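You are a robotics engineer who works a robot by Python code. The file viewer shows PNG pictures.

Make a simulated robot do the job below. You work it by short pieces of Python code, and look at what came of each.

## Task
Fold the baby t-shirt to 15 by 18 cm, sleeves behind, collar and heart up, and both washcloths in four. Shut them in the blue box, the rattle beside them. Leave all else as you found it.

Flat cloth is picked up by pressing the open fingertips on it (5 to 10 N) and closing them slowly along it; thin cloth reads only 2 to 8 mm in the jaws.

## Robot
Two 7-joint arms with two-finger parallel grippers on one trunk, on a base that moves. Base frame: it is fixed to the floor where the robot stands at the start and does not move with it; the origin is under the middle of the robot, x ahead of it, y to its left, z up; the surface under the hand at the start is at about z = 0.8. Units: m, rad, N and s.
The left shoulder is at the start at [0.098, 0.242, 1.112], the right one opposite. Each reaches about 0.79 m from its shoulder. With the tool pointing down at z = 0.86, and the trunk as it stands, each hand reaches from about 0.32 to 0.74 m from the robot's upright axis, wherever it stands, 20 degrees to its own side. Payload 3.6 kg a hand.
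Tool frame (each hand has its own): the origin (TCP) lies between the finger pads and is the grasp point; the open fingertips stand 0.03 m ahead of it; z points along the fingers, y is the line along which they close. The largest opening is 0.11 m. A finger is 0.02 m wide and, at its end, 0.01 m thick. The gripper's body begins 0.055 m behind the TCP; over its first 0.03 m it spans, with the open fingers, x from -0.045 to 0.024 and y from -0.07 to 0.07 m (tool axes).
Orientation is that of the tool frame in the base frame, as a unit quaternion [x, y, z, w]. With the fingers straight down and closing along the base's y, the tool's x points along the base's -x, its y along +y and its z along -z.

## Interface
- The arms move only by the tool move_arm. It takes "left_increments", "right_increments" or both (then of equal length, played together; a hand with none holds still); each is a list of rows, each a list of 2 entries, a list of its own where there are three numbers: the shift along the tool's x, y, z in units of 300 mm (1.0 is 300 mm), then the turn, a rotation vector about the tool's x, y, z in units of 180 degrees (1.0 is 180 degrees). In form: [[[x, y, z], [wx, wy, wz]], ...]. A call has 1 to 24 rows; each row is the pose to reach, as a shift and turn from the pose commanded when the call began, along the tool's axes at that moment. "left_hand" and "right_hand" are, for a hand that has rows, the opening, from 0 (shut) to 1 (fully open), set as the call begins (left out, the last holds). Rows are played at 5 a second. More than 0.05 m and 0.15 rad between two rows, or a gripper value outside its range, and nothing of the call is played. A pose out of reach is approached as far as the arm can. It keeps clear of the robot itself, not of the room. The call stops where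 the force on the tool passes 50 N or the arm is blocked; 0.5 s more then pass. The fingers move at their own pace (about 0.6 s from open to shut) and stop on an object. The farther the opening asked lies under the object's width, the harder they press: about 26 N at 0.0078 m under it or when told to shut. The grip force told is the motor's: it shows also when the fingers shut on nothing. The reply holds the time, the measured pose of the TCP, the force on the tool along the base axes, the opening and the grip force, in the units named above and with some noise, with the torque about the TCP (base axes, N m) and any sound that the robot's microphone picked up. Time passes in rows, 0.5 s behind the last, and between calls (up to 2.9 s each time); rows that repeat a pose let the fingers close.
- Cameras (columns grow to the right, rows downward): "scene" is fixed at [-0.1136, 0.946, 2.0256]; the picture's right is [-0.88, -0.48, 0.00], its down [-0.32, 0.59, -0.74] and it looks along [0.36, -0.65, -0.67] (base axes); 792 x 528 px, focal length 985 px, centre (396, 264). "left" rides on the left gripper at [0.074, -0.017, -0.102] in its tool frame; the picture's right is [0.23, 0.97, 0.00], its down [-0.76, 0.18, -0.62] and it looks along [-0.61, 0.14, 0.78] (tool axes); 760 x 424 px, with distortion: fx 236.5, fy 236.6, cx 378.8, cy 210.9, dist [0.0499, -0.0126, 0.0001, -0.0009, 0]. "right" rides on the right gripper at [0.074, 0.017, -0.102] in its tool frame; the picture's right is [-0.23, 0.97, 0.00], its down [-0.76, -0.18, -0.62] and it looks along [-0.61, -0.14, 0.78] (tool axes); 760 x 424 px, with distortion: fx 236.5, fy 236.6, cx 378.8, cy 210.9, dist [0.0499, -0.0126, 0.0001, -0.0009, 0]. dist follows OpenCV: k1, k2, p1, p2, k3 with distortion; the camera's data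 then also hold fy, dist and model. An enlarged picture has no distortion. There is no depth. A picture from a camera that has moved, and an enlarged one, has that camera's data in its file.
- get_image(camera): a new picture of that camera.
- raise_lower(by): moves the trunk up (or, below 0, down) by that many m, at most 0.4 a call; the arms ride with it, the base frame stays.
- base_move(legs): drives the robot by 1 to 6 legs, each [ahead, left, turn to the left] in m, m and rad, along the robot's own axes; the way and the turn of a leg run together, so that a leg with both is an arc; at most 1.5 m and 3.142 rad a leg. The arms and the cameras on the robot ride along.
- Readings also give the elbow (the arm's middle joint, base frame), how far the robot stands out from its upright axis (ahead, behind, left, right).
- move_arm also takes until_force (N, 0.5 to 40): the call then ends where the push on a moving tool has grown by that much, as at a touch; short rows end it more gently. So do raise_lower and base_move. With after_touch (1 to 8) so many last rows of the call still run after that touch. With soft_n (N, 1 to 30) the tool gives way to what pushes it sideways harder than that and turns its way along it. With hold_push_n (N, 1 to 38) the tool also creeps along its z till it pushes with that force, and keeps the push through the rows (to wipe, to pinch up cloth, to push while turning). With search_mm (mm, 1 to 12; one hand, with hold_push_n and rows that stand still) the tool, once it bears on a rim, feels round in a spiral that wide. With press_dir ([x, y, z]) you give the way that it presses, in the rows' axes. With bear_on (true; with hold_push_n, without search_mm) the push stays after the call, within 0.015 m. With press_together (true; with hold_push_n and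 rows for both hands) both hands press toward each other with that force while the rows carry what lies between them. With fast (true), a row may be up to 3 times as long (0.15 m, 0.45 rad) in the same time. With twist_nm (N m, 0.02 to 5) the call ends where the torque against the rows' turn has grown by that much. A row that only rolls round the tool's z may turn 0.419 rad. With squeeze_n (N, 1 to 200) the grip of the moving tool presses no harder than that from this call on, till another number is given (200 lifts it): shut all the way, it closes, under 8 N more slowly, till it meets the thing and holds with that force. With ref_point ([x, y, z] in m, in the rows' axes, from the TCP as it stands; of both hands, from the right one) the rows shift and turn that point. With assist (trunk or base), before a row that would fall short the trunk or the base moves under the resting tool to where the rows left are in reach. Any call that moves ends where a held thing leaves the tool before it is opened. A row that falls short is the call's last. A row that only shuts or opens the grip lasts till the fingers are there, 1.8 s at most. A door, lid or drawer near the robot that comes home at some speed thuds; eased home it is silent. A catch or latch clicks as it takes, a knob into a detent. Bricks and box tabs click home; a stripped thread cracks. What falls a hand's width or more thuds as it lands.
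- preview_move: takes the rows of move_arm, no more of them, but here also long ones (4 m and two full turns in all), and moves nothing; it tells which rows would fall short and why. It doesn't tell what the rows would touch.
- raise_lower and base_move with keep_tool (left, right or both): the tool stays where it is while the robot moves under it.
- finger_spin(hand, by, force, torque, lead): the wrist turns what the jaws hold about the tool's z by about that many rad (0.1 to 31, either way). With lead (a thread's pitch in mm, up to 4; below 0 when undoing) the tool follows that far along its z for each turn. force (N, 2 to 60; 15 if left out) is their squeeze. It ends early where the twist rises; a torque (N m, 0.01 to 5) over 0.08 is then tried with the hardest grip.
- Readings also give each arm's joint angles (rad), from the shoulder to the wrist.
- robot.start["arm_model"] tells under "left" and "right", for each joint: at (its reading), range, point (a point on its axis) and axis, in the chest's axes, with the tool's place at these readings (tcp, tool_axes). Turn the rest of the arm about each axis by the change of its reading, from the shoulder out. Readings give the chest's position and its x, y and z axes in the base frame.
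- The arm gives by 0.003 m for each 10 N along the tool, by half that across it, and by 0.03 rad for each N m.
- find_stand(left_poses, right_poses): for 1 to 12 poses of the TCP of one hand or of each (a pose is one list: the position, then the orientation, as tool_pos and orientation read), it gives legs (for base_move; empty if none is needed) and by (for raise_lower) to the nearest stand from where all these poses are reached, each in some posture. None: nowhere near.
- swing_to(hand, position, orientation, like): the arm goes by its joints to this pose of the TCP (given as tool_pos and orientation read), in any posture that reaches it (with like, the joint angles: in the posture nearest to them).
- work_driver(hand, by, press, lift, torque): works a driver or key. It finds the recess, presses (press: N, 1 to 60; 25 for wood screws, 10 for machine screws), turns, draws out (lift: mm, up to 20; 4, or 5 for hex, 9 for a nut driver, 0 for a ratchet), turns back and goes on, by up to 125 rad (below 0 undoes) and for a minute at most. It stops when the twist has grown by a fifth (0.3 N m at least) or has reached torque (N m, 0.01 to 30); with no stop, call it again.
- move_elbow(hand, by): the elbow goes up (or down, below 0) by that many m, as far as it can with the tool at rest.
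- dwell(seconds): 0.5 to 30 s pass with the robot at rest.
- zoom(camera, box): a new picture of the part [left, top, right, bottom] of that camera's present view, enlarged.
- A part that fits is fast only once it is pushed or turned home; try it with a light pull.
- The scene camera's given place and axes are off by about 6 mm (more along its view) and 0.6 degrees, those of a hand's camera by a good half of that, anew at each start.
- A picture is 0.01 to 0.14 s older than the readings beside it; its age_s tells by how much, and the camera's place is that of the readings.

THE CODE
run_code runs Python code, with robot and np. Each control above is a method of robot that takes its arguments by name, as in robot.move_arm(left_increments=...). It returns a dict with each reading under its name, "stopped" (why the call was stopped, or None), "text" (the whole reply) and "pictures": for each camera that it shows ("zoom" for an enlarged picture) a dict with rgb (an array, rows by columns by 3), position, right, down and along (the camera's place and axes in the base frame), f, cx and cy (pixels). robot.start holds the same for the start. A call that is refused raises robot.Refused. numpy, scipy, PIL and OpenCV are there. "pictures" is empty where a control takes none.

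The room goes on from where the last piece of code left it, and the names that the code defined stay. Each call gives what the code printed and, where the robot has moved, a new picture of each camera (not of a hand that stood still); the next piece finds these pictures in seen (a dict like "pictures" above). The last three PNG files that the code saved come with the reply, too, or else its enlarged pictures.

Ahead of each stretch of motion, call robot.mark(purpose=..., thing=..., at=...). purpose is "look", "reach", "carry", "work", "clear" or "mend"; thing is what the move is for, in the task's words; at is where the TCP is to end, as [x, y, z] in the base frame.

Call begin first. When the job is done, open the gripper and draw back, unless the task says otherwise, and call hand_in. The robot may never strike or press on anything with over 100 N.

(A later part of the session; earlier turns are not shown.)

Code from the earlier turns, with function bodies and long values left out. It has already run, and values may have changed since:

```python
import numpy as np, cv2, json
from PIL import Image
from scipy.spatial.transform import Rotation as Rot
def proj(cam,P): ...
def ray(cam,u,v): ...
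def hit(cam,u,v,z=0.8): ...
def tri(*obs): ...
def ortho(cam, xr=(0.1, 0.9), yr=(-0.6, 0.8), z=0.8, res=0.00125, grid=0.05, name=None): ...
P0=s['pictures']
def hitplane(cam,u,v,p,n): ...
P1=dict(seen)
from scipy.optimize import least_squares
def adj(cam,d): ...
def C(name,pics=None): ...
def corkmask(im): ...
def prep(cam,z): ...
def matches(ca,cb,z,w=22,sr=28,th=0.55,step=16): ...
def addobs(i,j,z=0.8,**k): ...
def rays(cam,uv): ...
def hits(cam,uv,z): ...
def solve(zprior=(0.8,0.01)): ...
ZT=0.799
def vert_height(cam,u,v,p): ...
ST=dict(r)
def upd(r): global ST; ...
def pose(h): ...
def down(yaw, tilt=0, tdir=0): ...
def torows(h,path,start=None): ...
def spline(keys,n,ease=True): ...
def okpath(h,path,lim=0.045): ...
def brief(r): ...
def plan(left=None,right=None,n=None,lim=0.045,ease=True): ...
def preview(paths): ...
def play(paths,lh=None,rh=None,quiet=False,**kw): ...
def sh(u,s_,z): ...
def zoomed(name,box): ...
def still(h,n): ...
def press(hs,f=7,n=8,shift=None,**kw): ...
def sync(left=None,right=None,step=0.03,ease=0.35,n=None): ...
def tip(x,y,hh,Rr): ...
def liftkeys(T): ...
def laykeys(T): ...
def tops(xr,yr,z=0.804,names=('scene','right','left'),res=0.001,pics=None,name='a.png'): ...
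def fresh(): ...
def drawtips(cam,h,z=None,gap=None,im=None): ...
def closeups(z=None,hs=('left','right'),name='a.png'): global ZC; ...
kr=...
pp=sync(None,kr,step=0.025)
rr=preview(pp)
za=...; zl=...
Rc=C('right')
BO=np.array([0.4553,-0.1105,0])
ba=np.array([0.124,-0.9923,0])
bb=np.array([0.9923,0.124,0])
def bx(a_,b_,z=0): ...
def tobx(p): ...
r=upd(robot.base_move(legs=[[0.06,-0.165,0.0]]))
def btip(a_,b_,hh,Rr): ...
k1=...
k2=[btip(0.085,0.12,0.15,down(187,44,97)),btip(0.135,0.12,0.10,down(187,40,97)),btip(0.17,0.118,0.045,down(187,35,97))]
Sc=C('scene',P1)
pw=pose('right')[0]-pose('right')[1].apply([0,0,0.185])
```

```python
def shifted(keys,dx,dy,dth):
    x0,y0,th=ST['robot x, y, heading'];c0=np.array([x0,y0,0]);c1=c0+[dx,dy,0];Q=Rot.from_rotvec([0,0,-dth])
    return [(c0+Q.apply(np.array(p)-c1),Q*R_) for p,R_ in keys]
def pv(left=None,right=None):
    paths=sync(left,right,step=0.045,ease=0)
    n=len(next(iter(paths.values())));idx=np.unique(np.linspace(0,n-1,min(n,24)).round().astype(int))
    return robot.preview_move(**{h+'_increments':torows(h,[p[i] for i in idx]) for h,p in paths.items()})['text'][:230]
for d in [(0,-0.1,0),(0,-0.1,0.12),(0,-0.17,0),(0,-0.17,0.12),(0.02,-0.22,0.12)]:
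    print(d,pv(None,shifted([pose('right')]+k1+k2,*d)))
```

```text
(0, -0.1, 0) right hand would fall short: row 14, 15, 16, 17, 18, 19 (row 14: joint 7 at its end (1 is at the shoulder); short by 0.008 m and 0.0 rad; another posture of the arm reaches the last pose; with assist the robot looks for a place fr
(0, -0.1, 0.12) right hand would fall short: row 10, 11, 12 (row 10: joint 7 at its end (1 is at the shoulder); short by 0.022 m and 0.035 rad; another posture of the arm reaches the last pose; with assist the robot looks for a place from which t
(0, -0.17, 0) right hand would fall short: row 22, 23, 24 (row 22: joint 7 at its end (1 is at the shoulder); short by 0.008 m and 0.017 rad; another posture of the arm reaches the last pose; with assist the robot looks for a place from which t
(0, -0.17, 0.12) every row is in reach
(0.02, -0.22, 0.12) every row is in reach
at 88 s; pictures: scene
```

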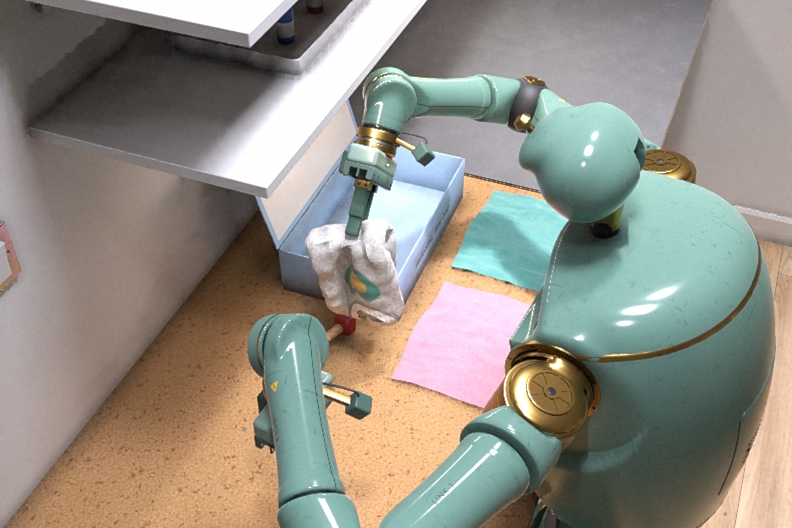

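```python
Sc=C('scene',P1);R1=C('right',P1);R0=C('right',P0)
c1=hit(Sc,636,212,ZT);c2=hit(Sc,467,174,ZT);print('table right edge',c1,c2, hit(R0,2,54,ZT),hit(R0,215,240,ZT),hit(R1,0,215,ZT),hit(R1,165,308,ZT))
for zz in(0,0.8,1.0,1.2,1.4): print(zz,proj(Sc,[c1[0],c1[1],zz]))
za=zoomed('scene',[480,0,792,280])
Image.fromarray(np.vstack([P0['right']['rgb'],P1['right']['rgb']])).save('a.png')
Image.fromarray(za['rgb']).save('b.png')
```

```text
table right edge [ 0.1803 -0.5913  0.799 ] [ 0.5249 -0.5484  0.799 ] [ 0.2272 -0.5818  0.799 ] [ 0.5322 -0.5411  0.799 ] [ 0.2269 -0.5841  0.799 ] [ 0.5326 -0.5417  0.799 ]
0 [584.7274 459.8723]
0.8 [636.082  211.6033]
1.0 [653.7267 126.302 ]
1.2 [674.2272  27.1943]
1.4 [698.338  -89.3667]
at 88 s; pictures: a.png, b.png
```

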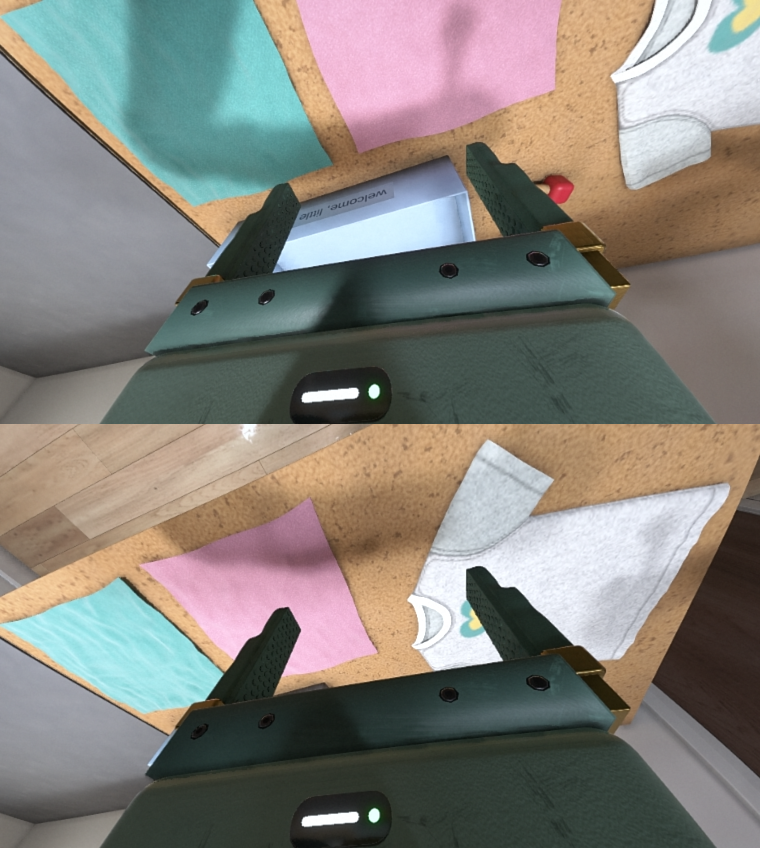

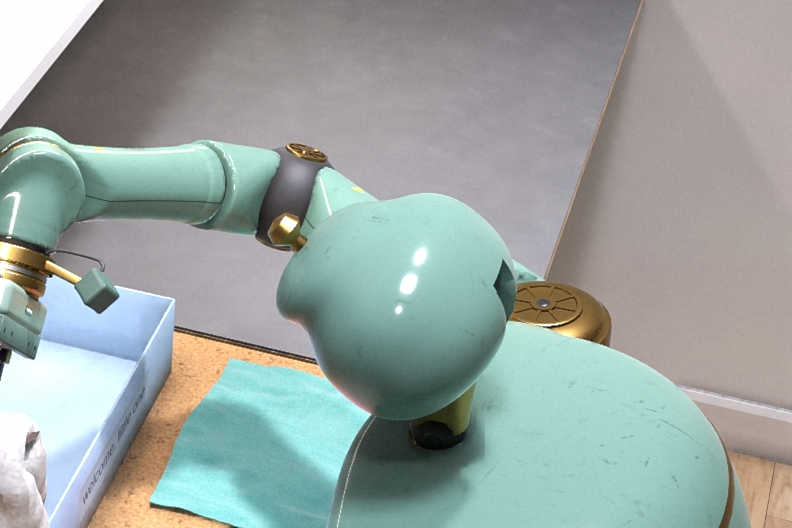

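```python
AM=robot.start['arm_model']
def fk(h,q,chest=None):
    m=AM[h];cp,ca=chest or (np.array(ST['chest position']),np.array(ST['chest axes']))
    Rt=np.eye(3);t=np.zeros(3);pts=[]
    for i in range(7):
        p=np.array(m['point'][i]);ax=np.array(m['axis'][i]);ax=ax/np.linalg.norm(ax)
        pts.append(Rt@p+t)
        Ri=Rot.from_rotvec(ax*(q[i]-m['at'][i])).as_matrix()
        t=t+Rt@(p-Ri@p);Rt=Rt@Ri
    tcp=Rt@np.array(m['tcp'])+t;A=Rt@np.array(m['tool_axes']).T
    return cp+ca.T@tcp,ca.T@A,np.array([cp+ca.T@p for p in pts])
t_,A_,pts=fk('right',ST['right_joint angles']);print(t_,pose('right')[0],'\n',A_-pose('right')[1].as_matrix(),'\n',pts)
def ik(h,p,Rr,q0,chest=None,lim=False,w=0.003):
    rg=np.array(AM[h]['range'])
    def f(q):
        t,A,_=fk(h,q,chest);return np.r_[(t-p),0.2*(Rot.from_matrix(A)*Rr.inv()).as_rotvec(),w*(q-q0)]
    o=least_squares(f,np.clip(q0,rg[:,0]+1e-4,rg[:,1]-1e-4) if lim else q0,bounds=(rg[:,0],rg[:,1]) if lim else (-np.inf,np.inf))
    return o.x,np.linalg.norm(o.fun[:6])
def chest_at(dx,dy,dth):
    x0,y0,th=ST['robot x, y, heading'];c0=np.array([x0,y0,0]);Q=Rot.from_rotvec([0,0,dth])
    return (c0+[dx,dy,0]+Q.apply(np.array(ST['chest position'])-c0),Q.apply(np.array(ST['chest axes'])))
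def simpath(h,keys,chest=None,show=True):
    q=np.array(ST[h+'_joint angles']);prev=pose(h);out=[]
    for k in keys:
        for pz in spline([prev,k],3,False): q,e=ik(h,pz[0],pz[1],q,chest)
        prev=k;pts=fk(h,q,chest)[2];out.append(q)
        if show: print(np.round(q,2),'err %.3f'%e,'elbow',np.round(tobx(pts[3]),3),'wrist',np.round(tobx(pts[5]),3))
    return out
simpath('right',k1+k2);print()
def laypath(T0,T1,Y=187):
    return [btip(-0.02,0.095,0.25,down(Y,45,Y-90)),btip(0.035,0.118,0.245,down(Y,42,Y-90)),btip(0.05,0.12,0.21,down(Y,(42+T0)/2,Y-90)),btip(0.055,0.12,0.178,down(Y,T0,Y-90)),btip(0.085,0.12,0.15,down(Y,T0,Y-90)),btip(0.135,0.12,0.10,down(Y,(T0+T1)/2,Y-90)),btip(0.17,0.118,0.045,down(Y,T1,Y-90))]
simpath('right',laypath(15,15));
```

```text
[ 0.4919 -0.0506  1.063 ] [ 0.4925 -0.0506  1.0625] 
 [[-0.0001 -0.0008  0.0022]
 [ 0.001   0.0009 -0.0007]
 [-0.002  -0.001  -0.0011]] 
 [[ 0.0944 -0.1919  1.1117]
 [ 0.0942 -0.2599  1.1117]
 [ 0.1709 -0.3128  1.103 ]
 [ 0.3662 -0.4143  1.093 ]
 [ 0.4294 -0.349   1.1259]
 [ 0.5076 -0.1841  1.1973]
 [ 0.5031 -0.1455  1.1584]]
[ 1.68  0.63 -1.12  1.49 -1.53  1.61 -2.88] err 0.000 elbow [ 0.298 -0.132  1.093] wrist [0.149 0.095 1.194]
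[ 1.71  0.66 -1.15  1.31 -1.52  1.74 -3.1 ] err 0.000 elbow [ 0.306 -0.138  1.101] wrist [0.204 0.118 1.191]
[ 1.66  0.68 -1.18  1.31 -1.54  1.72 -3.16] err 0.000 elbow [ 0.311 -0.143  1.09 ] wrist [0.213 0.12  1.162]
[ 1.61  0.69 -1.21  1.33 -1.56  1.68 -3.17] err 0.000 elbow [ 0.313 -0.147  1.077] wrist [0.213 0.12  1.131]
[ 1.59  0.73 -1.24  1.29 -1.58  1.69 -3.26] err 0.000 elbow [ 0.321 -0.155  1.071] wrist [0.238 0.12  1.108]
[ 1.55  0.77 -1.29  1.21 -1.62  1.71 -3.42] err 0.000 elbow [ 0.329 -0.165  1.062] wrist [0.276 0.12  1.069]
[ 1.51  0.77 -1.34  1.13 -1.66  1.67 -3.5 ] err 0.000 elbow [ 0.329 -0.169  1.049] wrist [0.296 0.118 1.025]

[ 1.73  0.61 -1.17  1.48 -1.58  1.65 -2.86] err 0.000 elbow [ 0.293 -0.127  1.107] wrist [0.136 0.095 1.206]
[ 1.79  0.63 -1.24  1.32 -1.6   1.78 -3.08] err 0.000 elbow [ 0.299 -0.132  1.12 ] wrist [0.182 0.118 1.209]
[ 1.86  0.6  -1.38  1.33 -1.75  1.83 -3.07] err 0.000 elbow [ 0.291 -0.127  1.135] wrist [0.155 0.12  1.203]
[ 1.91  0.54 -1.51  1.36 -1.89  1.87 -3.02] err 0.000 elbow [ 0.274 -0.116  1.147] wrist [0.112 0.12  1.191]
[ 1.86  0.61 -1.52  1.38 -1.9   1.83 -3.07] err 0.000 elbow [ 0.291 -0.127  1.133] wrist [0.142 0.12  1.163]
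[ 1.78  0.69 -1.54  1.35 -1.9   1.75 -3.16] err 0.000 elbow [ 0.312 -0.143  1.108] wrist [0.192 0.12  1.113]
[ 1.67  0.74 -1.55  1.3  -1.9   1.65 -3.23] err 0.000 elbow [ 0.322 -0.154  1.083] wrist [0.227 0.118 1.058]
at 88 s; pictures: none, as the robot has not moved
```

```python
k1=[btip(-0.02,0.085,0.256,down(160,47,70)),btip(0.06,0.135,0.258,down(120,47,30)),btip(0.10,0.18,0.245,down(97,45,7)),btip(0.10,0.196,0.20,down(97,40,7)),btip(0.10,0.196,0.172,down(97,38,7))]
k2=[btip(0.10,0.165,0.145,down(97,36,7)),btip(0.10,0.13,0.122,down(97,33,7)),btip(0.10,0.093,0.092,down(97,27,7)),btip(0.10,0.06,0.056,down(97,16,7)),btip(0.10,0.045,0.037,down(97,9,7))]
print(pv(None,k1+k2));simpath('right',k1+k2);
```

```text
every row is in reach
[ 1.66  0.75 -1.09  1.88 -1.84  1.36 -2.07] err 0.000 elbow [ 0.328 -0.159  1.093] wrist [0.123 0.012 1.206]
[ 1.72  0.82 -1.16  1.99 -2.38  1.49 -1.36] err 0.000 elbow [ 0.341 -0.173  1.106] wrist [ 0.123 -0.013  1.208]
[ 1.79  0.71 -1.28  1.84 -2.66  1.68 -1.11] err 0.000 elbow [ 0.317 -0.148  1.119] wrist [0.1   0.024 1.201]
[ 1.73  0.66 -1.31  1.72 -2.63  1.64 -1.14] err 0.000 elbow [ 0.306 -0.138  1.103] wrist [0.1   0.055 1.169]
[ 1.69  0.66 -1.32  1.71 -2.63  1.61 -1.14] err 0.000 elbow [ 0.304 -0.137  1.091] wrist [0.1   0.061 1.145]
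[ 1.64  0.72 -1.34  1.83 -2.65  1.63 -1.08] err 0.000 elbow [ 0.317 -0.15   1.08 ] wrist [0.1   0.036 1.123]
[ 1.61  0.77 -1.36  1.94 -2.66  1.67 -1.04] err 0.000 elbow [ 0.329 -0.163  1.073] wrist [0.1   0.01  1.107]
[ 1.57  0.8  -1.39  2.01 -2.63  1.72 -1.02] err 0.000 elbow [ 0.336 -0.172  1.066] wrist [ 0.1   -0.007  1.088]
[ 1.55  0.79 -1.42  1.98 -2.53  1.78 -1.08] err 0.000 elbow [ 0.334 -0.171  1.059] wrist [ 0.1   -0.001  1.068]
[ 1.54  0.77 -1.44  1.92 -2.46  1.82 -1.13] err 0.000 elbow [ 0.329 -0.167  1.054] wrist [0.1   0.011 1.054]
at 88 s; pictures: scene
```

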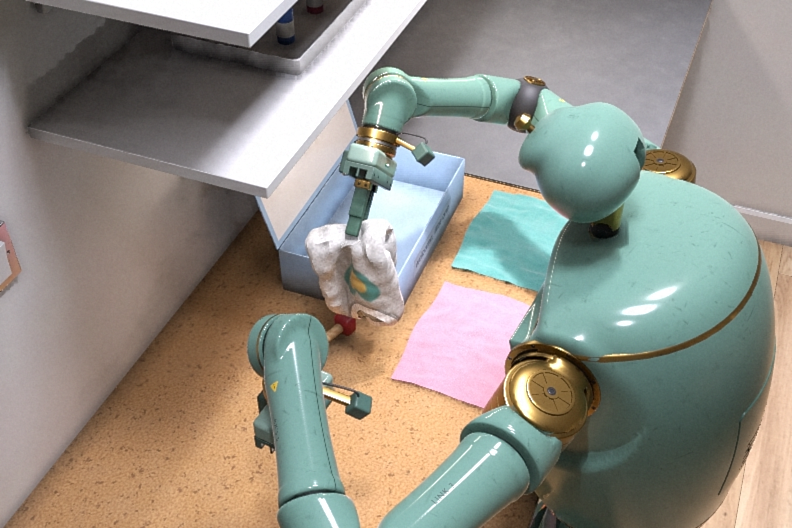

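```python
robot.mark(purpose='carry',thing='baby t-shirt',at=list(k1[2][0]))
r=play(sync(None,k1[:3],step=0.022,n=18))
print('elbow',tobx(ST['right_elbow']))
za=zoomed('scene',[230,110,470,330]);zr=zoomed('right',[130,0,560,260])
```

```text
t 92.4 stopped None
  left [0.3618 0.3329 1.0008] [ 0.004  1.     0.001 -0.002] F [0.1, 0.0, 0.0] gap 0.0239 grip 0.1 elb [0.1589, 0.53, 1.1323] q [2.11, 1.454, -1.602, 2.304, 2.567, -2.196, 1.639]
  right [ 0.6247 -0.1895  1.0664] [0.613 0.691 0.287 0.255] F [-0.8, 0.0, 0.5] gap 0.0062 grip 20.8 elb [0.3458, -0.445, 1.1259] q [1.817, 0.721, -1.318, 1.843, -2.637, 1.658, -1.08]
  > right joints allow a turn about the tool's z of: [4.189, -2.443]
elbow [ 0.3183 -0.1501  1.1259]
at 94 s; pictures: scene, right, 141_zoom.png, 142_zoom.png
```

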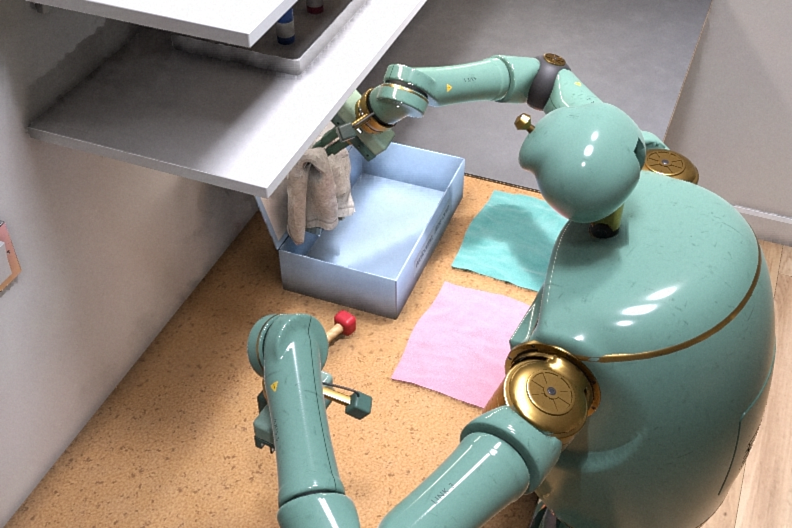

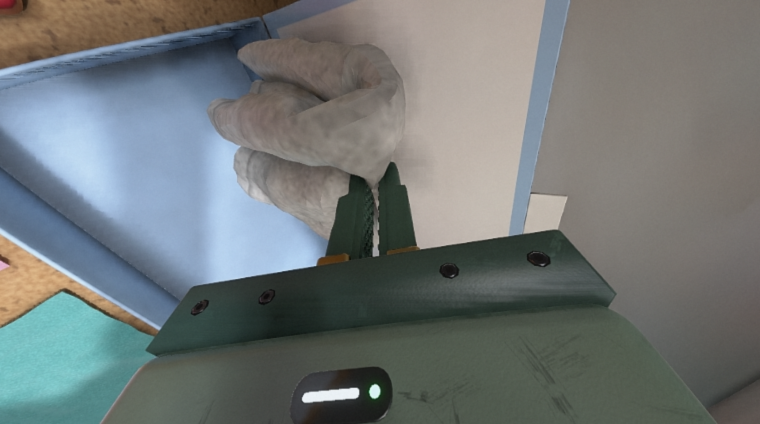

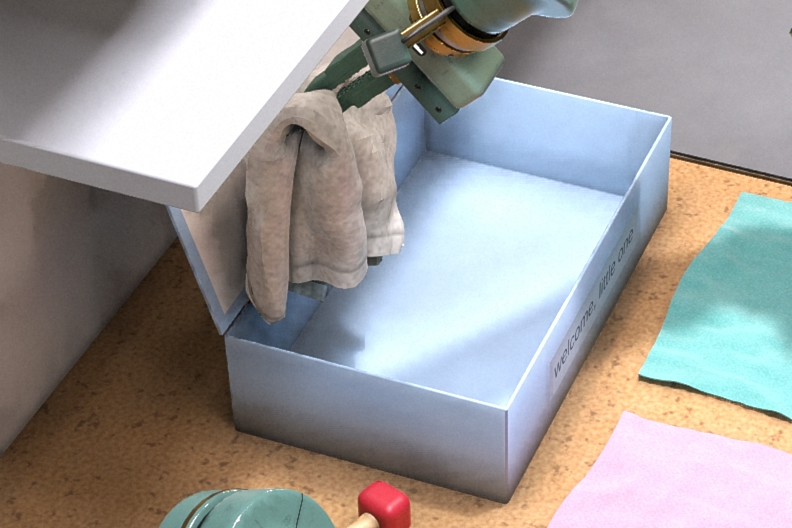

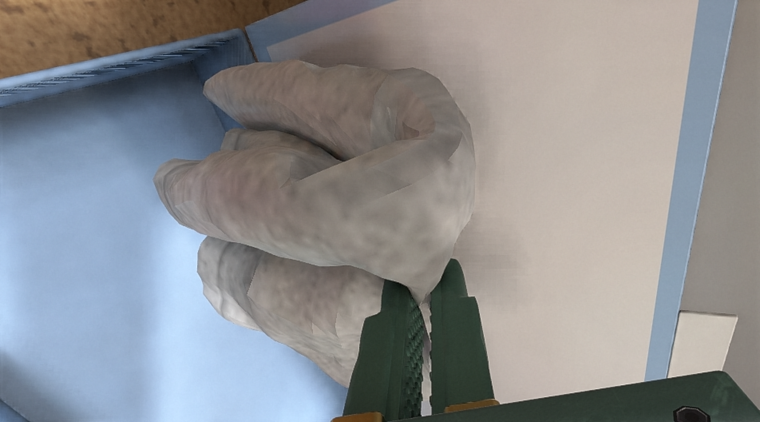

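```python
for n_,a_,b_ in [('left shoulder',(277,321),(205,88)),('hem left',(335,288),(160,170)),('hem right',(400,255),(205,290))]:
    p,e=tri((za,*a_),(zr,*b_));print(n_,tobx(p),e)
print('rim corner',tobx(hit(zr,243,29,0.893)),tobx(hit(zr,0,80,0.893)),tobx(hit(zr,645,380,1.08)))
print('floor corners',tobx(hit(za,428,152,0.802)))
print(tobx(pose('right')[0]+pose('right')[1].apply([0,0,0.03])))
```

```text
left shoulder [0.0233 0.1871 0.8974] [0.0002 0.0002]
hem left [0.0461 0.1456 0.9226] [0.0042 0.0042]
hem right [0.1112 0.1288 0.9086] [0.0013 0.0013]
rim corner [0.0039 0.2217 0.893 ] [0.0022 0.1129 0.893 ] [0.268  0.3315 1.08  ]
floor corners [0.3662 0.213  0.802 ]
[0.0995 0.1796 1.0452]
at 94 s; pictures: none, as the robot has not moved
```

```python
def mk(T):
    k1=[btip(0.17,0.145,0.232,down(62,(45+T)/2,-28)),btip(0.25,0.11,0.205,down(25,T,-65)),btip(0.305,0.10,0.178,down(7,T,-83))]
    k2=[btip(0.275,0.10,0.138,down(7,T,-83)),btip(0.235,0.10,0.116,down(7,T,-83)),btip(0.175,0.10,0.102,down(7,T,-83)),btip(0.115,0.10,0.078,down(7,min(T,25),-83)),btip(0.07,0.10,0.052,down(7,16,-83)),btip(0.05,0.10,0.037,down(7,10,-83))]
    return k1,k2
for T in(40,30):
    k1,k2=mk(T);print(T,pv(None,k1+k2));simpath('right',k1+k2)
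```

```text
40 every row is in reach
[ 1.95  0.71 -1.51  1.85 -2.88  2.11 -0.76] err 0.000 elbow [ 0.314 -0.149  1.155] wrist [0.084 0.023 1.194]
[ 2.02  0.69 -1.69  1.66 -2.97  2.45 -0.54] err 0.000 elbow [ 0.31  -0.148  1.166] wrist [0.115 0.067 1.174]
[ 1.97  0.7  -1.74  1.48 -3.    2.51 -0.45] err 0.000 elbow [ 0.313 -0.148  1.153] wrist [0.164 0.1   1.147]
[ 1.88  0.65 -1.72  1.51 -3.03  2.51 -0.35] err 0.000 elbow [ 0.301 -0.135  1.13 ] wrist [0.134 0.1   1.107]
[ 1.83  0.57 -1.72  1.51 -3.04  2.54 -0.27] err 0.000 elbow [ 0.28  -0.119  1.118] wrist [0.094 0.1   1.085]
[ 1.81  0.43 -1.72  1.47 -3.05  2.61 -0.21] err 0.000 elbow [ 0.242 -0.096  1.112] wrist [0.034 0.1   1.071]
[ 1.65  0.4  -1.48  1.47 -2.98  2.53 -0.13] err 0.000 elbow [ 0.235 -0.095  1.074] wrist [0.022 0.1   1.077]
[ 1.53  0.35 -1.33  1.45 -2.95  2.44 -0.06] err 0.000 elbow [ 0.221 -0.096  1.039] wrist [0.009 0.1   1.064]
[ 1.44  0.34 -1.24  1.44 -2.93  2.38 -0.02] err 0.000 elbow [ 0.217 -0.101  1.018] wrist [0.012 0.1   1.054]
30 every row is in reach
[ 1.96  0.7  -1.49  1.78 -2.79  2.11 -0.8 ] err 0.000 elbow [ 0.312 -0.148  1.157] wrist [0.093 0.035 1.207]
[ 1.99  0.72 -1.59  1.59 -2.83  2.4  -0.58] err 0.000 elbow [ 0.318 -0.154  1.16 ] wrist [0.145 0.076 1.196]
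[ 1.94  0.75 -1.62  1.44 -2.87  2.44 -0.47] err 0.000 elbow [ 0.324 -0.158  1.147] wrist [0.195 0.1   1.169]
[ 1.84  0.71 -1.59  1.49 -2.89  2.42 -0.35] err 0.000 elbow [ 0.316 -0.147  1.124] wrist [0.165 0.1   1.129]
[ 1.79  0.64 -1.59  1.51 -2.91  2.44 -0.26] err 0.000 elbow [ 0.298 -0.132  1.111] wrist [0.125 0.1   1.107]
[ 1.76  0.51 -1.59  1.5  -2.93  2.5  -0.17] err 0.000 elbow [ 0.265 -0.109  1.103] wrist [0.065 0.1   1.093]
[ 1.68  0.4  -1.51  1.47 -2.92  2.48 -0.09] err 0.000 elbow [ 0.236 -0.095  1.079] wrist [0.022 0.1   1.077]
[ 1.55  0.36 -1.37  1.45 -2.89  2.4  -0.01] err 0.000 elbow [ 0.223 -0.095  1.046] wrist [0.009 0.1   1.064]
[ 1.47  0.35 -1.28  1.44 -2.87  2.33  0.02] err 0.000 elbow [ 0.22  -0.099  1.024] wrist [0.012 0.1   1.054]
at 95 s; pictures: scene
```

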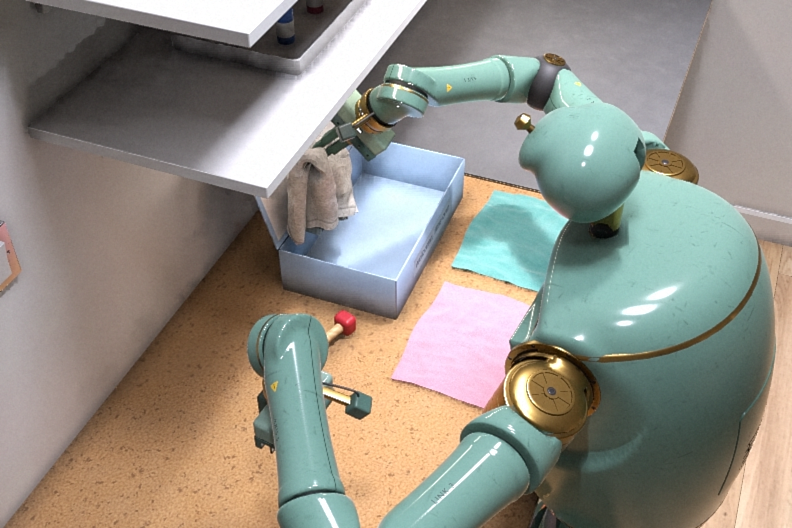

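```python
k1,k2=mk(35)
robot.mark(purpose='carry',thing='baby t-shirt',at=list(k2[-1][0]))
pp=sync(None,k1+k2[:3],step=0.024);rr=preview(pp)
if 'every row' in rr['text']:
    r=play(pp)
    print('elbow',tobx(ST['right_elbow']))
    za=zoomed('scene',[250,110,490,330]);zr=zoomed('right',[200,0,630,260])
```

```text
30 every row is in reach
t 98.1 stopped None
  left [0.3615 0.3328 1.0008] [ 0.004  1.     0.001 -0.002] F [0.0, -0.1, 0.3] gap 0.0239 grip 0.2 elb [0.1591, 0.53, 1.1331] q [2.105, 1.454, -1.604, 2.302, 2.559, -2.189, 1.634]
  right [ 0.5882 -0.3303  1.0301] [0.931 0.204 0.064 0.295] F [-0.2, -0.5, -0.1] gap 0.0057 grip 19.4 elb [0.3361, -0.4312, 1.2139] q [2.222, 0.665, -1.969, 1.621, -2.515, 2.112, -0.293]
  > right joints allow a turn about the tool's z of: [3.491, -2.967]
t 101.9 stopped None
  left [0.3622 0.3329 1.0007] [ 0.004  1.     0.001 -0.002] F [0.3, 0.0, 0.1] gap 0.0239 grip 0.1 elb [0.1592, 0.53, 1.1309] q [2.114, 1.454, -1.6, 2.304, 2.573, -2.201, 1.642]
  right [ 0.5738 -0.2541  0.9266] [0.952 0.063 0.018 0.3  ] F [0.1, -0.8, 0.2] gap 0.0057 grip 20.3 elb [0.386, -0.3629, 1.1642] q [2.011, 0.419, -1.991, 1.499, -2.477, 2.164, 0.14]
  > right joints allow a turn about the tool's z of: [2.967, -3.316]
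elbow [ 0.2419 -0.1001  1.1642]
at 102 s; pictures: scene, right, 150_zoom.png, 151_zoom.png
```

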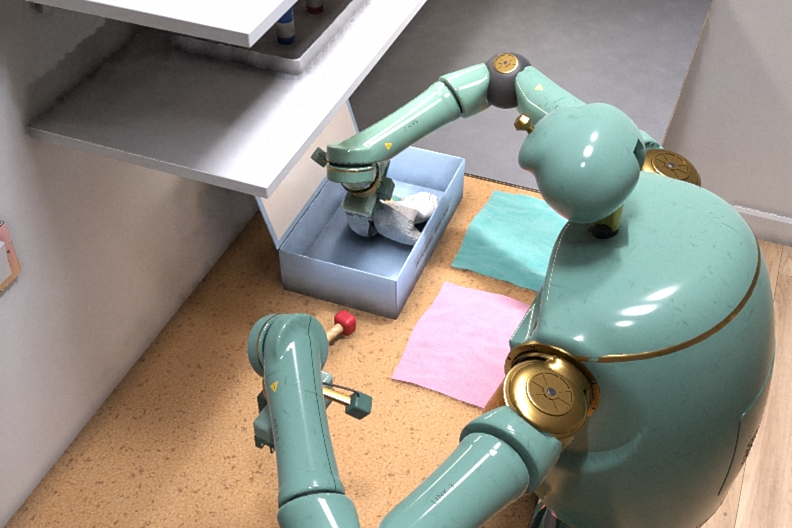

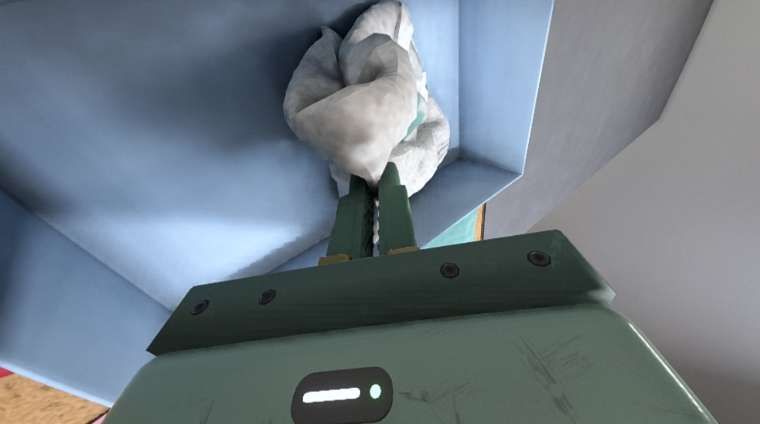

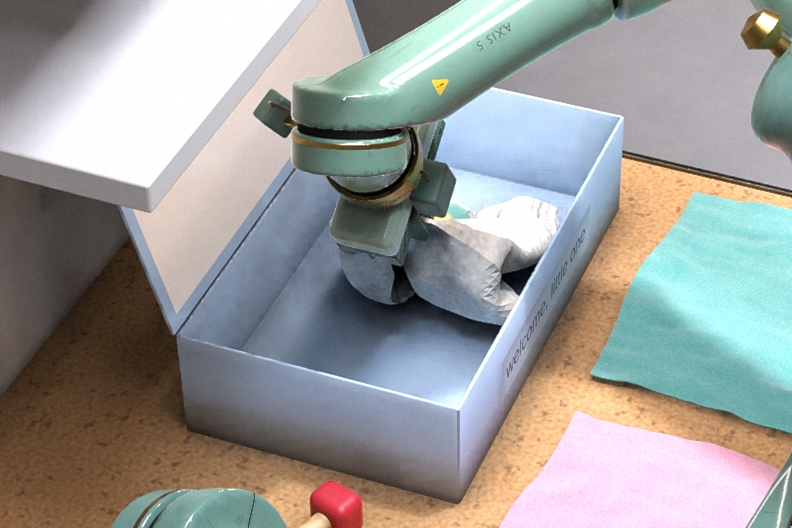

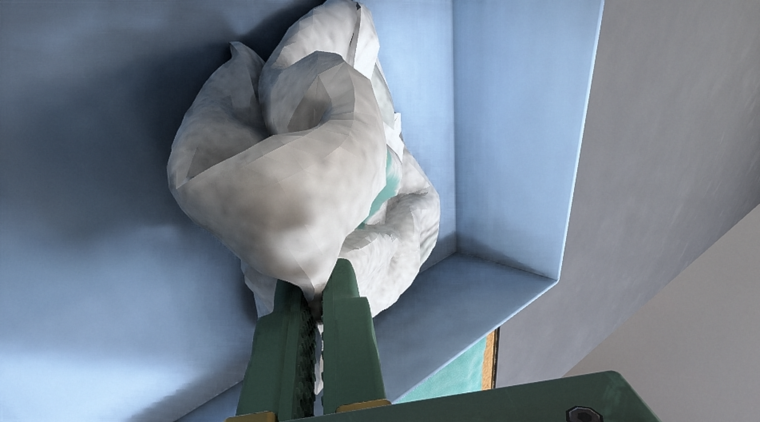

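```python
k3=[btip(0.115,0.104,0.088,down(7,27,-83)),btip(0.07,0.107,0.062,down(7,17,-83)),btip(0.052,0.108,0.04,down(7,10,-83))]
pp=sync(None,k3,step=0.02);rr=preview(pp)
if 'every row' in rr['text']:
    r=play(pp)
    print('elbow',tobx(ST['right_elbow']))
    za=zoomed('scene',[270,140,480,320]);zr=zoomed('right',[240,0,670,260])
```

```text
9 every row is in reach
t 104.2 stopped None
  left [0.3621 0.333  1.0007] [ 0.004  1.     0.001 -0.002] F [0.1, 0.2, 0.1] gap 0.0239 grip 0.1 elb [0.1592, 0.53, 1.1309] q [2.114, 1.454, -1.6, 2.304, 2.573, -2.201, 1.642]
  right [ 0.5692 -0.1441  0.8701] [0.995 0.058 0.007 0.086] F [0.4, -0.6, 0.2] gap 0.0057 grip 19.8 elb [0.3961, -0.3449, 1.0929] q [1.742, 0.365, -1.669, 1.408, -2.332, 1.932, 0.309]
  > right joints allow a turn about the tool's z of: [2.967, -3.491]
elbow [ 0.2253 -0.0878  1.0929]
at 106 s; pictures: scene, right, 155_zoom.png, 156_zoom.png
```

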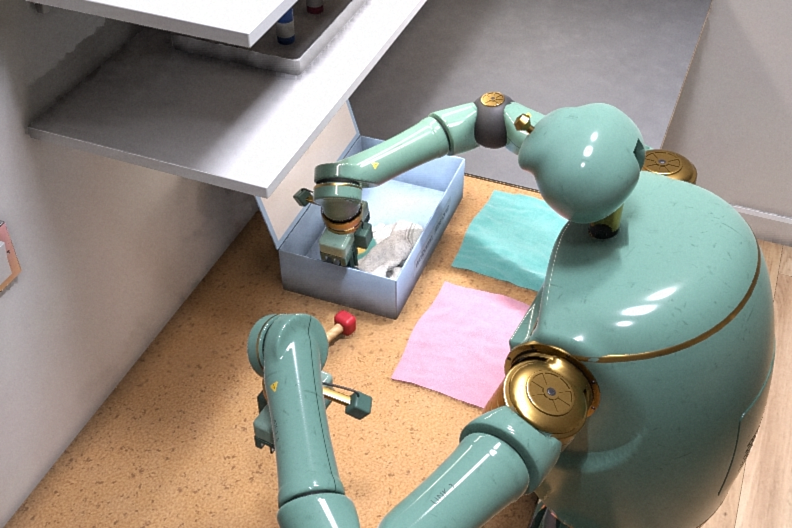

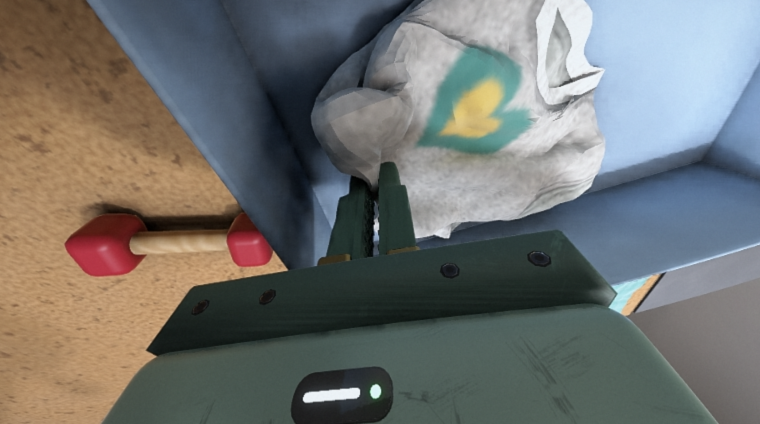

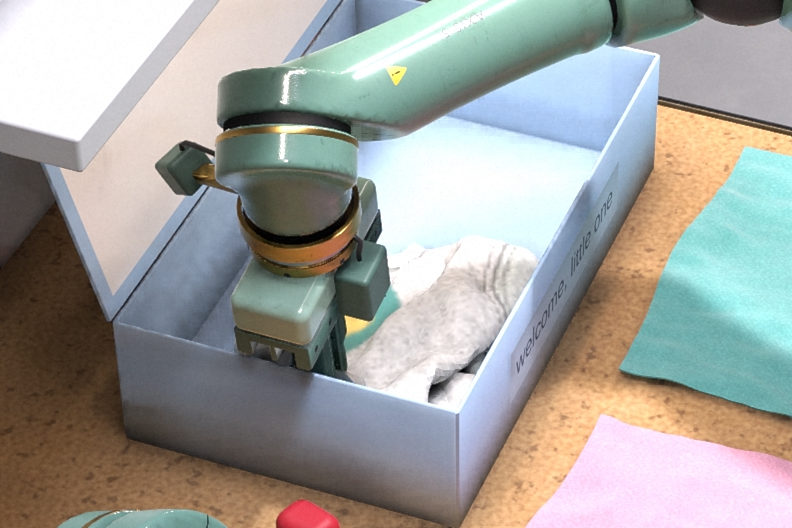

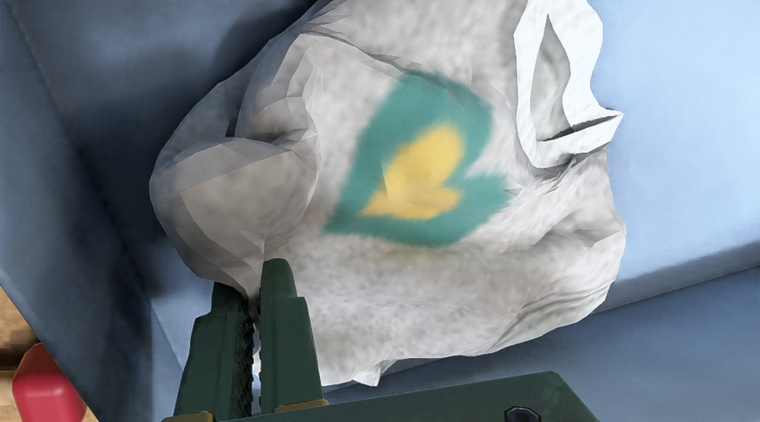

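```python
def orthob(cam,ar=(-0.03,0.40),br=(-0.03,0.25),z=0.83,res=0.0006,grid=0.05):
    bs=np.arange(br[1],br[0],-res);as_=np.arange(ar[0],ar[1],res)
    B,A=np.meshgrid(bs,as_,indexing='ij')
    P=BO+A[...,None]*ba+B[...,None]*bb+np.array([0,0,z])
    uv=np.nan_to_num(proj(cam,P),nan=-100).astype(np.float32)
    im=cv2.remap(np.ascontiguousarray(cam['rgb']),uv[...,0],uv[...,1],cv2.INTER_CUBIC);ov=im.copy()
    px=lambda a_,b_:(int(round((a_-ar[0])/res)),int(round((br[1]-b_)/res)))
    for a_ in np.arange(np.ceil(ar[0]/grid)*grid,ar[1],grid): cv2.line(ov,px(a_,br[0]),px(a_,br[1]),(0,0,255),1)
    for b_ in np.arange(np.ceil(br[0]/grid)*grid,br[1],grid): cv2.line(ov,px(ar[0],b_),px(ar[1],b_),(0,0,255),1)
    im=cv2.addWeighted(ov,0.3,im,0.7,0)
    cv2.rectangle(im,px(0.003,0.003),px(0.365,0.215),(255,0,0),1)
    for a_ in np.arange(np.ceil(ar[0]/grid)*grid,ar[1],grid): cv2.putText(im,'%.2f'%a_,(px(a_,0)[0]-14,10),0,0.35,(255,255,0),1)
    for b_ in np.arange(np.ceil(br[0]/grid)*grid,br[1],grid): cv2.putText(im,'%.2f'%b_,(0,px(0,b_)[1]+4),0,0.35,(255,255,0),1)
    return im
Image.fromarray(np.vstack([orthob(C('right')),orthob(za)])).save('a.png')
```

```text
at 106 s; pictures: a.png
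```

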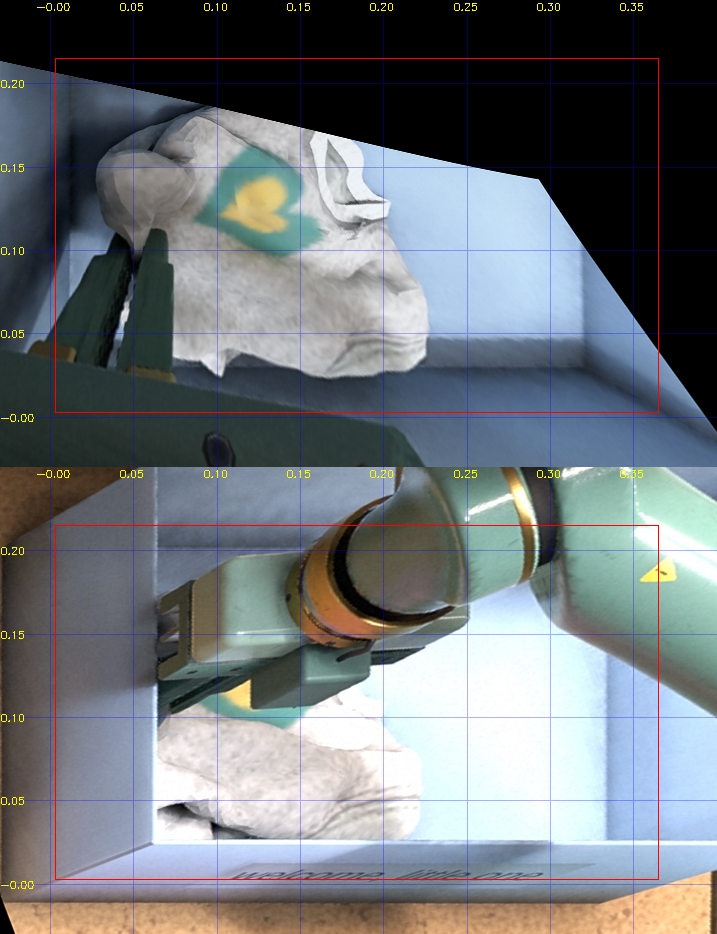

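```python
robot.mark(purpose='clear',thing='baby t-shirt',at=list(bx(0.11,0.11,1.0)))
pr,Rr_=pose('right')
r=play({'right':[(pr+ba*0.001*i+[0,0,-0.002*i],Rr_) for i in range(1,4)]},rh=0.026,quiet=True)
pp=sync(None,[btip(0.048,0.108,0.09,down(7,7,-83)),btip(0.075,0.115,0.15,down(7,8,7)),btip(0.11,0.125,0.18,down(7,16,7))],step=0.035)
r=play(pp)
za=zoomed('scene',[270,140,480,320]);zr=zoomed('right',[170,0,600,260])
Image.fromarray(np.vstack([orthob(zr),orthob(za)])).save('a.png');Image.fromarray(zr['rgb']).save('b.png');Image.fromarray(za['rgb']).save('c.png')
```

```text
t 110.0 stopped None
  left [0.3621 0.333  1.0007] [ 0.004  1.     0.001 -0.002] F [0.1, -0.2, 0.4] gap 0.0239 grip 0.0 elb [0.1592, 0.53, 1.1309] q [2.112, 1.454, -1.602, 2.304, 2.569, -2.197, 1.641]
  right [ 0.5848 -0.2056  1.0088] [ 0.989  0.062  0.137 -0.01 ] F [-0.3, -0.3, 0.2] gap 0.0258 grip 0.0 elb [0.353, -0.434, 1.1411] q [1.892, 0.679, -1.457, 1.66, -2.29, 1.89, 0.244]
  > right joints allow a turn about the tool's z of: [3.142, -3.316]
at 110 s; pictures: scene, right, a.png, b.png, c.png
```

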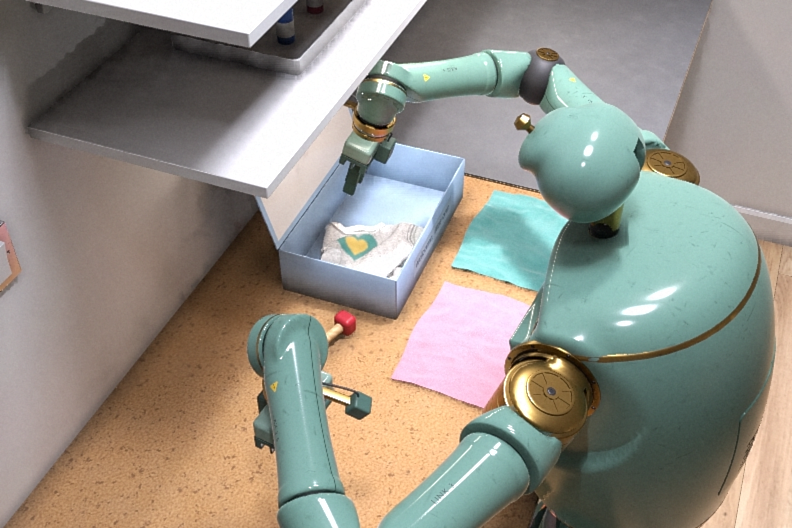

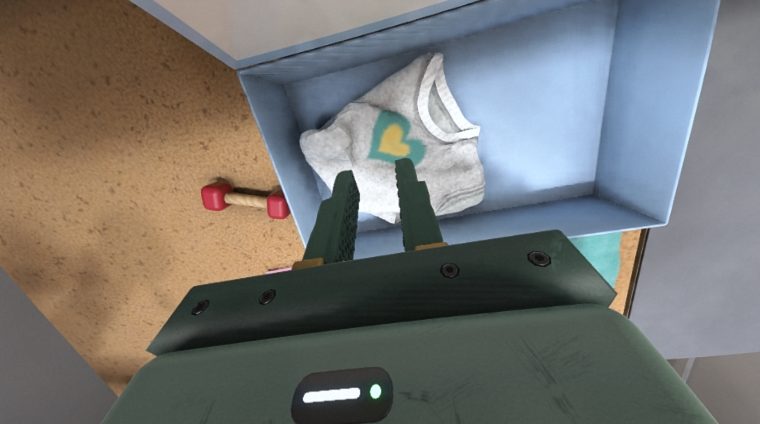

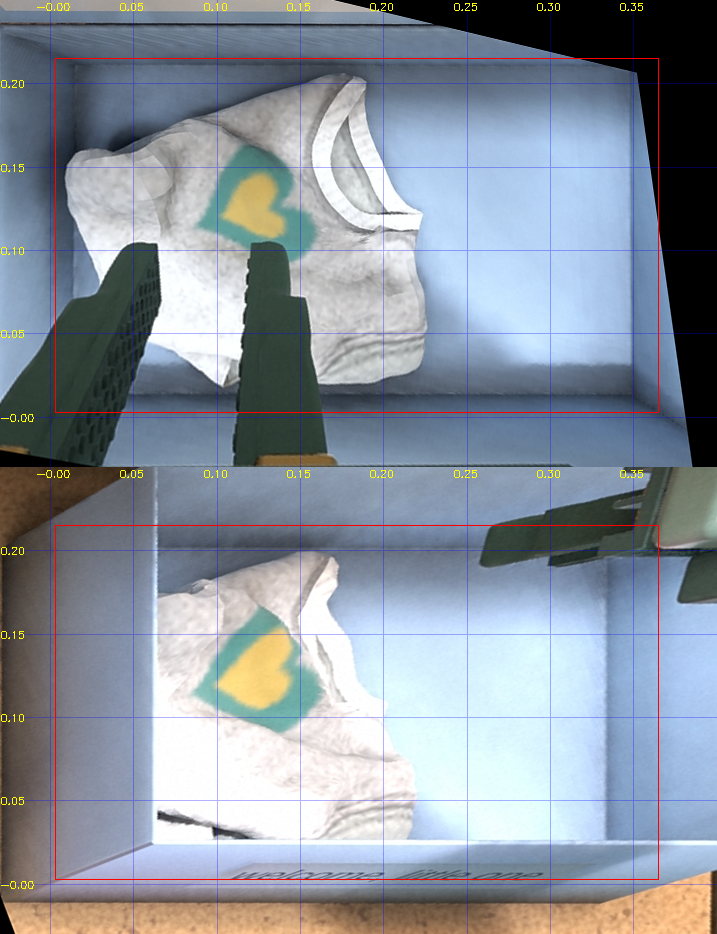

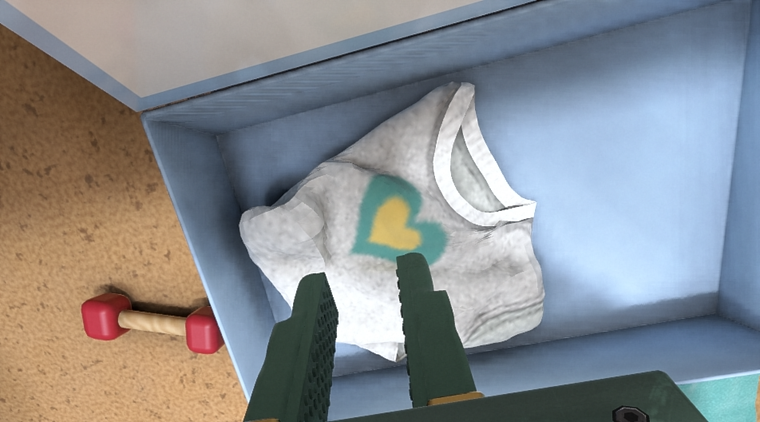

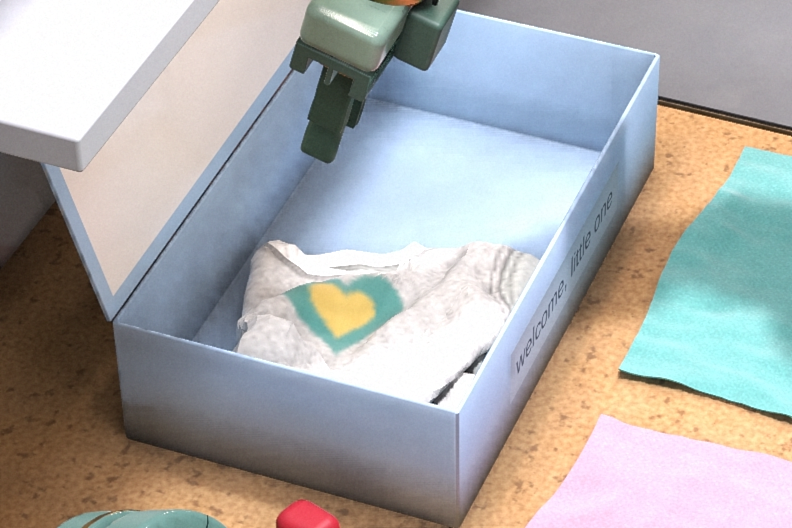

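```python
P4=dict(seen);Z4=(za,zr)
g=btip(0.196,0.080,0.04,down(103))
robot.mark(purpose='mend',thing='baby t-shirt',at=list(g[0]))
k=[btip(0.17,0.10,0.15,down(70,6,7)),btip(0.192,0.083,0.085,down(100)),g]
simpath('right',k)
pp=sync(None,k,step=0.035);rr=preview(pp)
if 'every row' in rr['text']:
    r=play(pp,rh=0.03);print('elbow',tobx(ST['right_elbow']))
    closeups(0.815,hs=('right',))
```

```text
[ 1.97  0.78 -1.65  1.59 -2.1   1.85 -1.  ] err 0.000 elbow [ 0.329 -0.164  1.153] wrist [0.17  0.077 1.169]
[ 1.9   0.8  -1.75  1.56 -2.04  1.77 -1.55] err 0.000 elbow [ 0.335 -0.167  1.132] wrist [0.192 0.083 1.105]
[ 1.81  0.81 -1.76  1.55 -2.06  1.67 -1.56] err 0.000 elbow [ 0.337 -0.168  1.111] wrist [0.196 0.08  1.06 ]
18 every row is in reach
t 114.1 stopped None
  left [0.3621 0.333  1.0008] [ 0.004  1.     0.001 -0.002] F [0.0, -0.2, 0.1] gap 0.0239 grip 0.0 elb [0.1592, 0.53, 1.1309] q [2.112, 1.454, -1.602, 2.304, 2.569, -2.197, 1.641]
  right [ 0.5593 -0.2957  0.8688] [ 0.624  0.781 -0.001  0.   ] F [0.0, -0.1, 0.2] gap 0.0297 grip 0.2 elb [0.331, -0.465, 1.1129] q [1.82, 0.805, -1.782, 1.555, -2.046, 1.656, -1.55]
  > right joints allow a turn about the tool's z of: [4.887, -1.396]
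elbow [ 0.3364 -0.1673  1.1129]
at 114 s; pictures: scene, right, a.png
```

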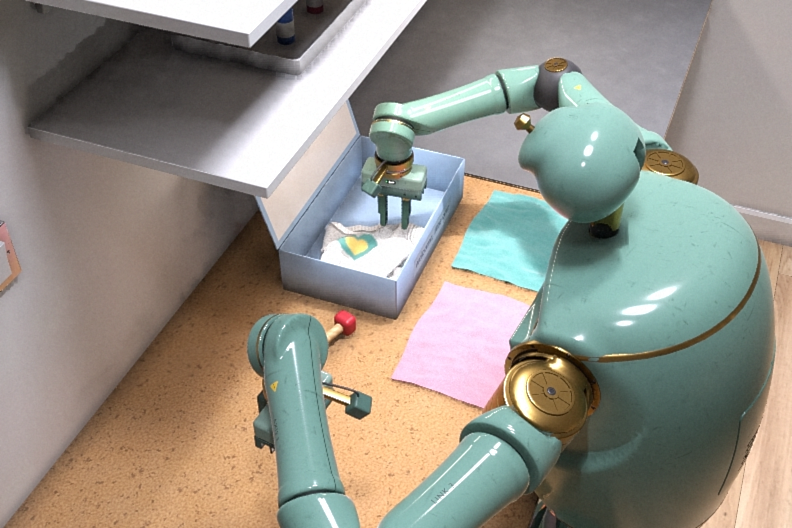

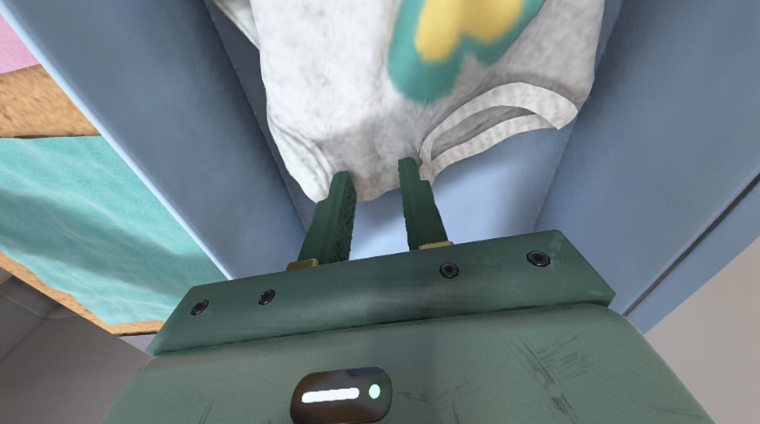

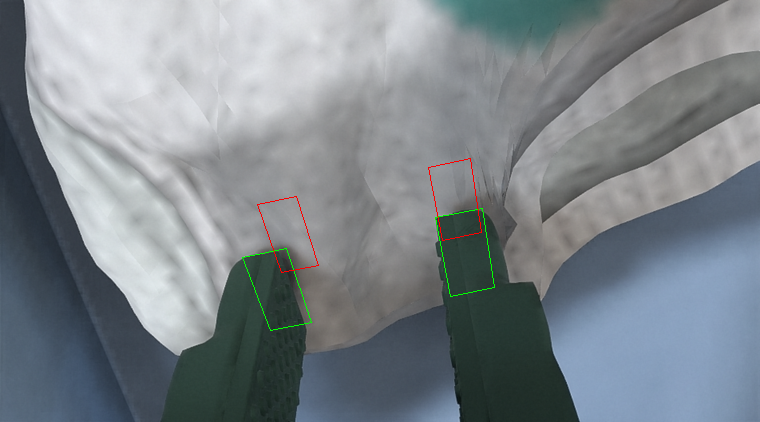

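```python
r=press(['right'],5,12)
if ST['right_wrist_force'][2]<3.5: r=press(['right'],5,5)
r=press(['right'],5,6,right_hand=0.0,squeeze_n=7.5)
closeups(hs=('right',))
```

```text
t 116.8 stopped None
  left [0.3621 0.3329 1.0007] [ 0.004  1.     0.001 -0.002] F [0.1, -0.1, 0.3] gap 0.0239 grip 0.1 elb [0.1592, 0.53, 1.1309] q [2.112, 1.454, -1.602, 2.304, 2.569, -2.197, 1.641]
  right [ 0.5593 -0.2959  0.8468] [ 0.625  0.781 -0.001  0.   ] F [0.0, -0.1, -0.1] gap 0.0297 grip 0.0 elb [0.332, -0.4631, 1.1019] q [1.775, 0.796, -1.784, 1.539, -2.056, 1.609, -1.531]
  > right joints allow a turn about the tool's z of: [4.887, -1.571]
t 118.3 stopped None
  left [0.3619 0.3331 1.0007] [ 0.004  1.     0.001 -0.002] F [0.2, 0.0, 0.3] gap 0.0239 grip 0.1 elb [0.1591, 0.53, 1.1321] q [2.11, 1.454, -1.602, 2.304, 2.569, -2.196, 1.639]
  right [ 0.5595 -0.2955  0.838 ] [ 0.625  0.781 -0.001  0.   ] F [0.5, 0.4, 4.1] gap 0.0295 grip 0.1 elb [0.333, -0.4619, 1.0971] q [1.756, 0.791, -1.784, 1.529, -2.059, 1.592, -1.525]
  > right joints allow a turn about the tool's z of: [4.887, -1.571]
t 121.6 stopped None
  left [0.3618 0.333  1.0008] [ 0.004  1.     0.001 -0.002] F [0.1, -0.1, 0.4] gap 0.0239 grip 0.1 elb [0.159, 0.5299, 1.1311] q [2.112, 1.454, -1.602, 2.304, 2.569, -2.197, 1.641]
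  right [ 0.5594 -0.2953  0.8378] [0.625 0.781 0.001 0.001] F [-0.6, -0.5, 4.3] gap 0.0053 grip 8.5 elb [0.332, -0.4629, 1.0969] q [1.752, 0.794, -1.78, 1.532, -2.059, 1.587, -1.522]
  > right joints allow a turn about the tool's z of: [4.887, -1.571]
at 122 s; pictures: scene, right, a.png
```

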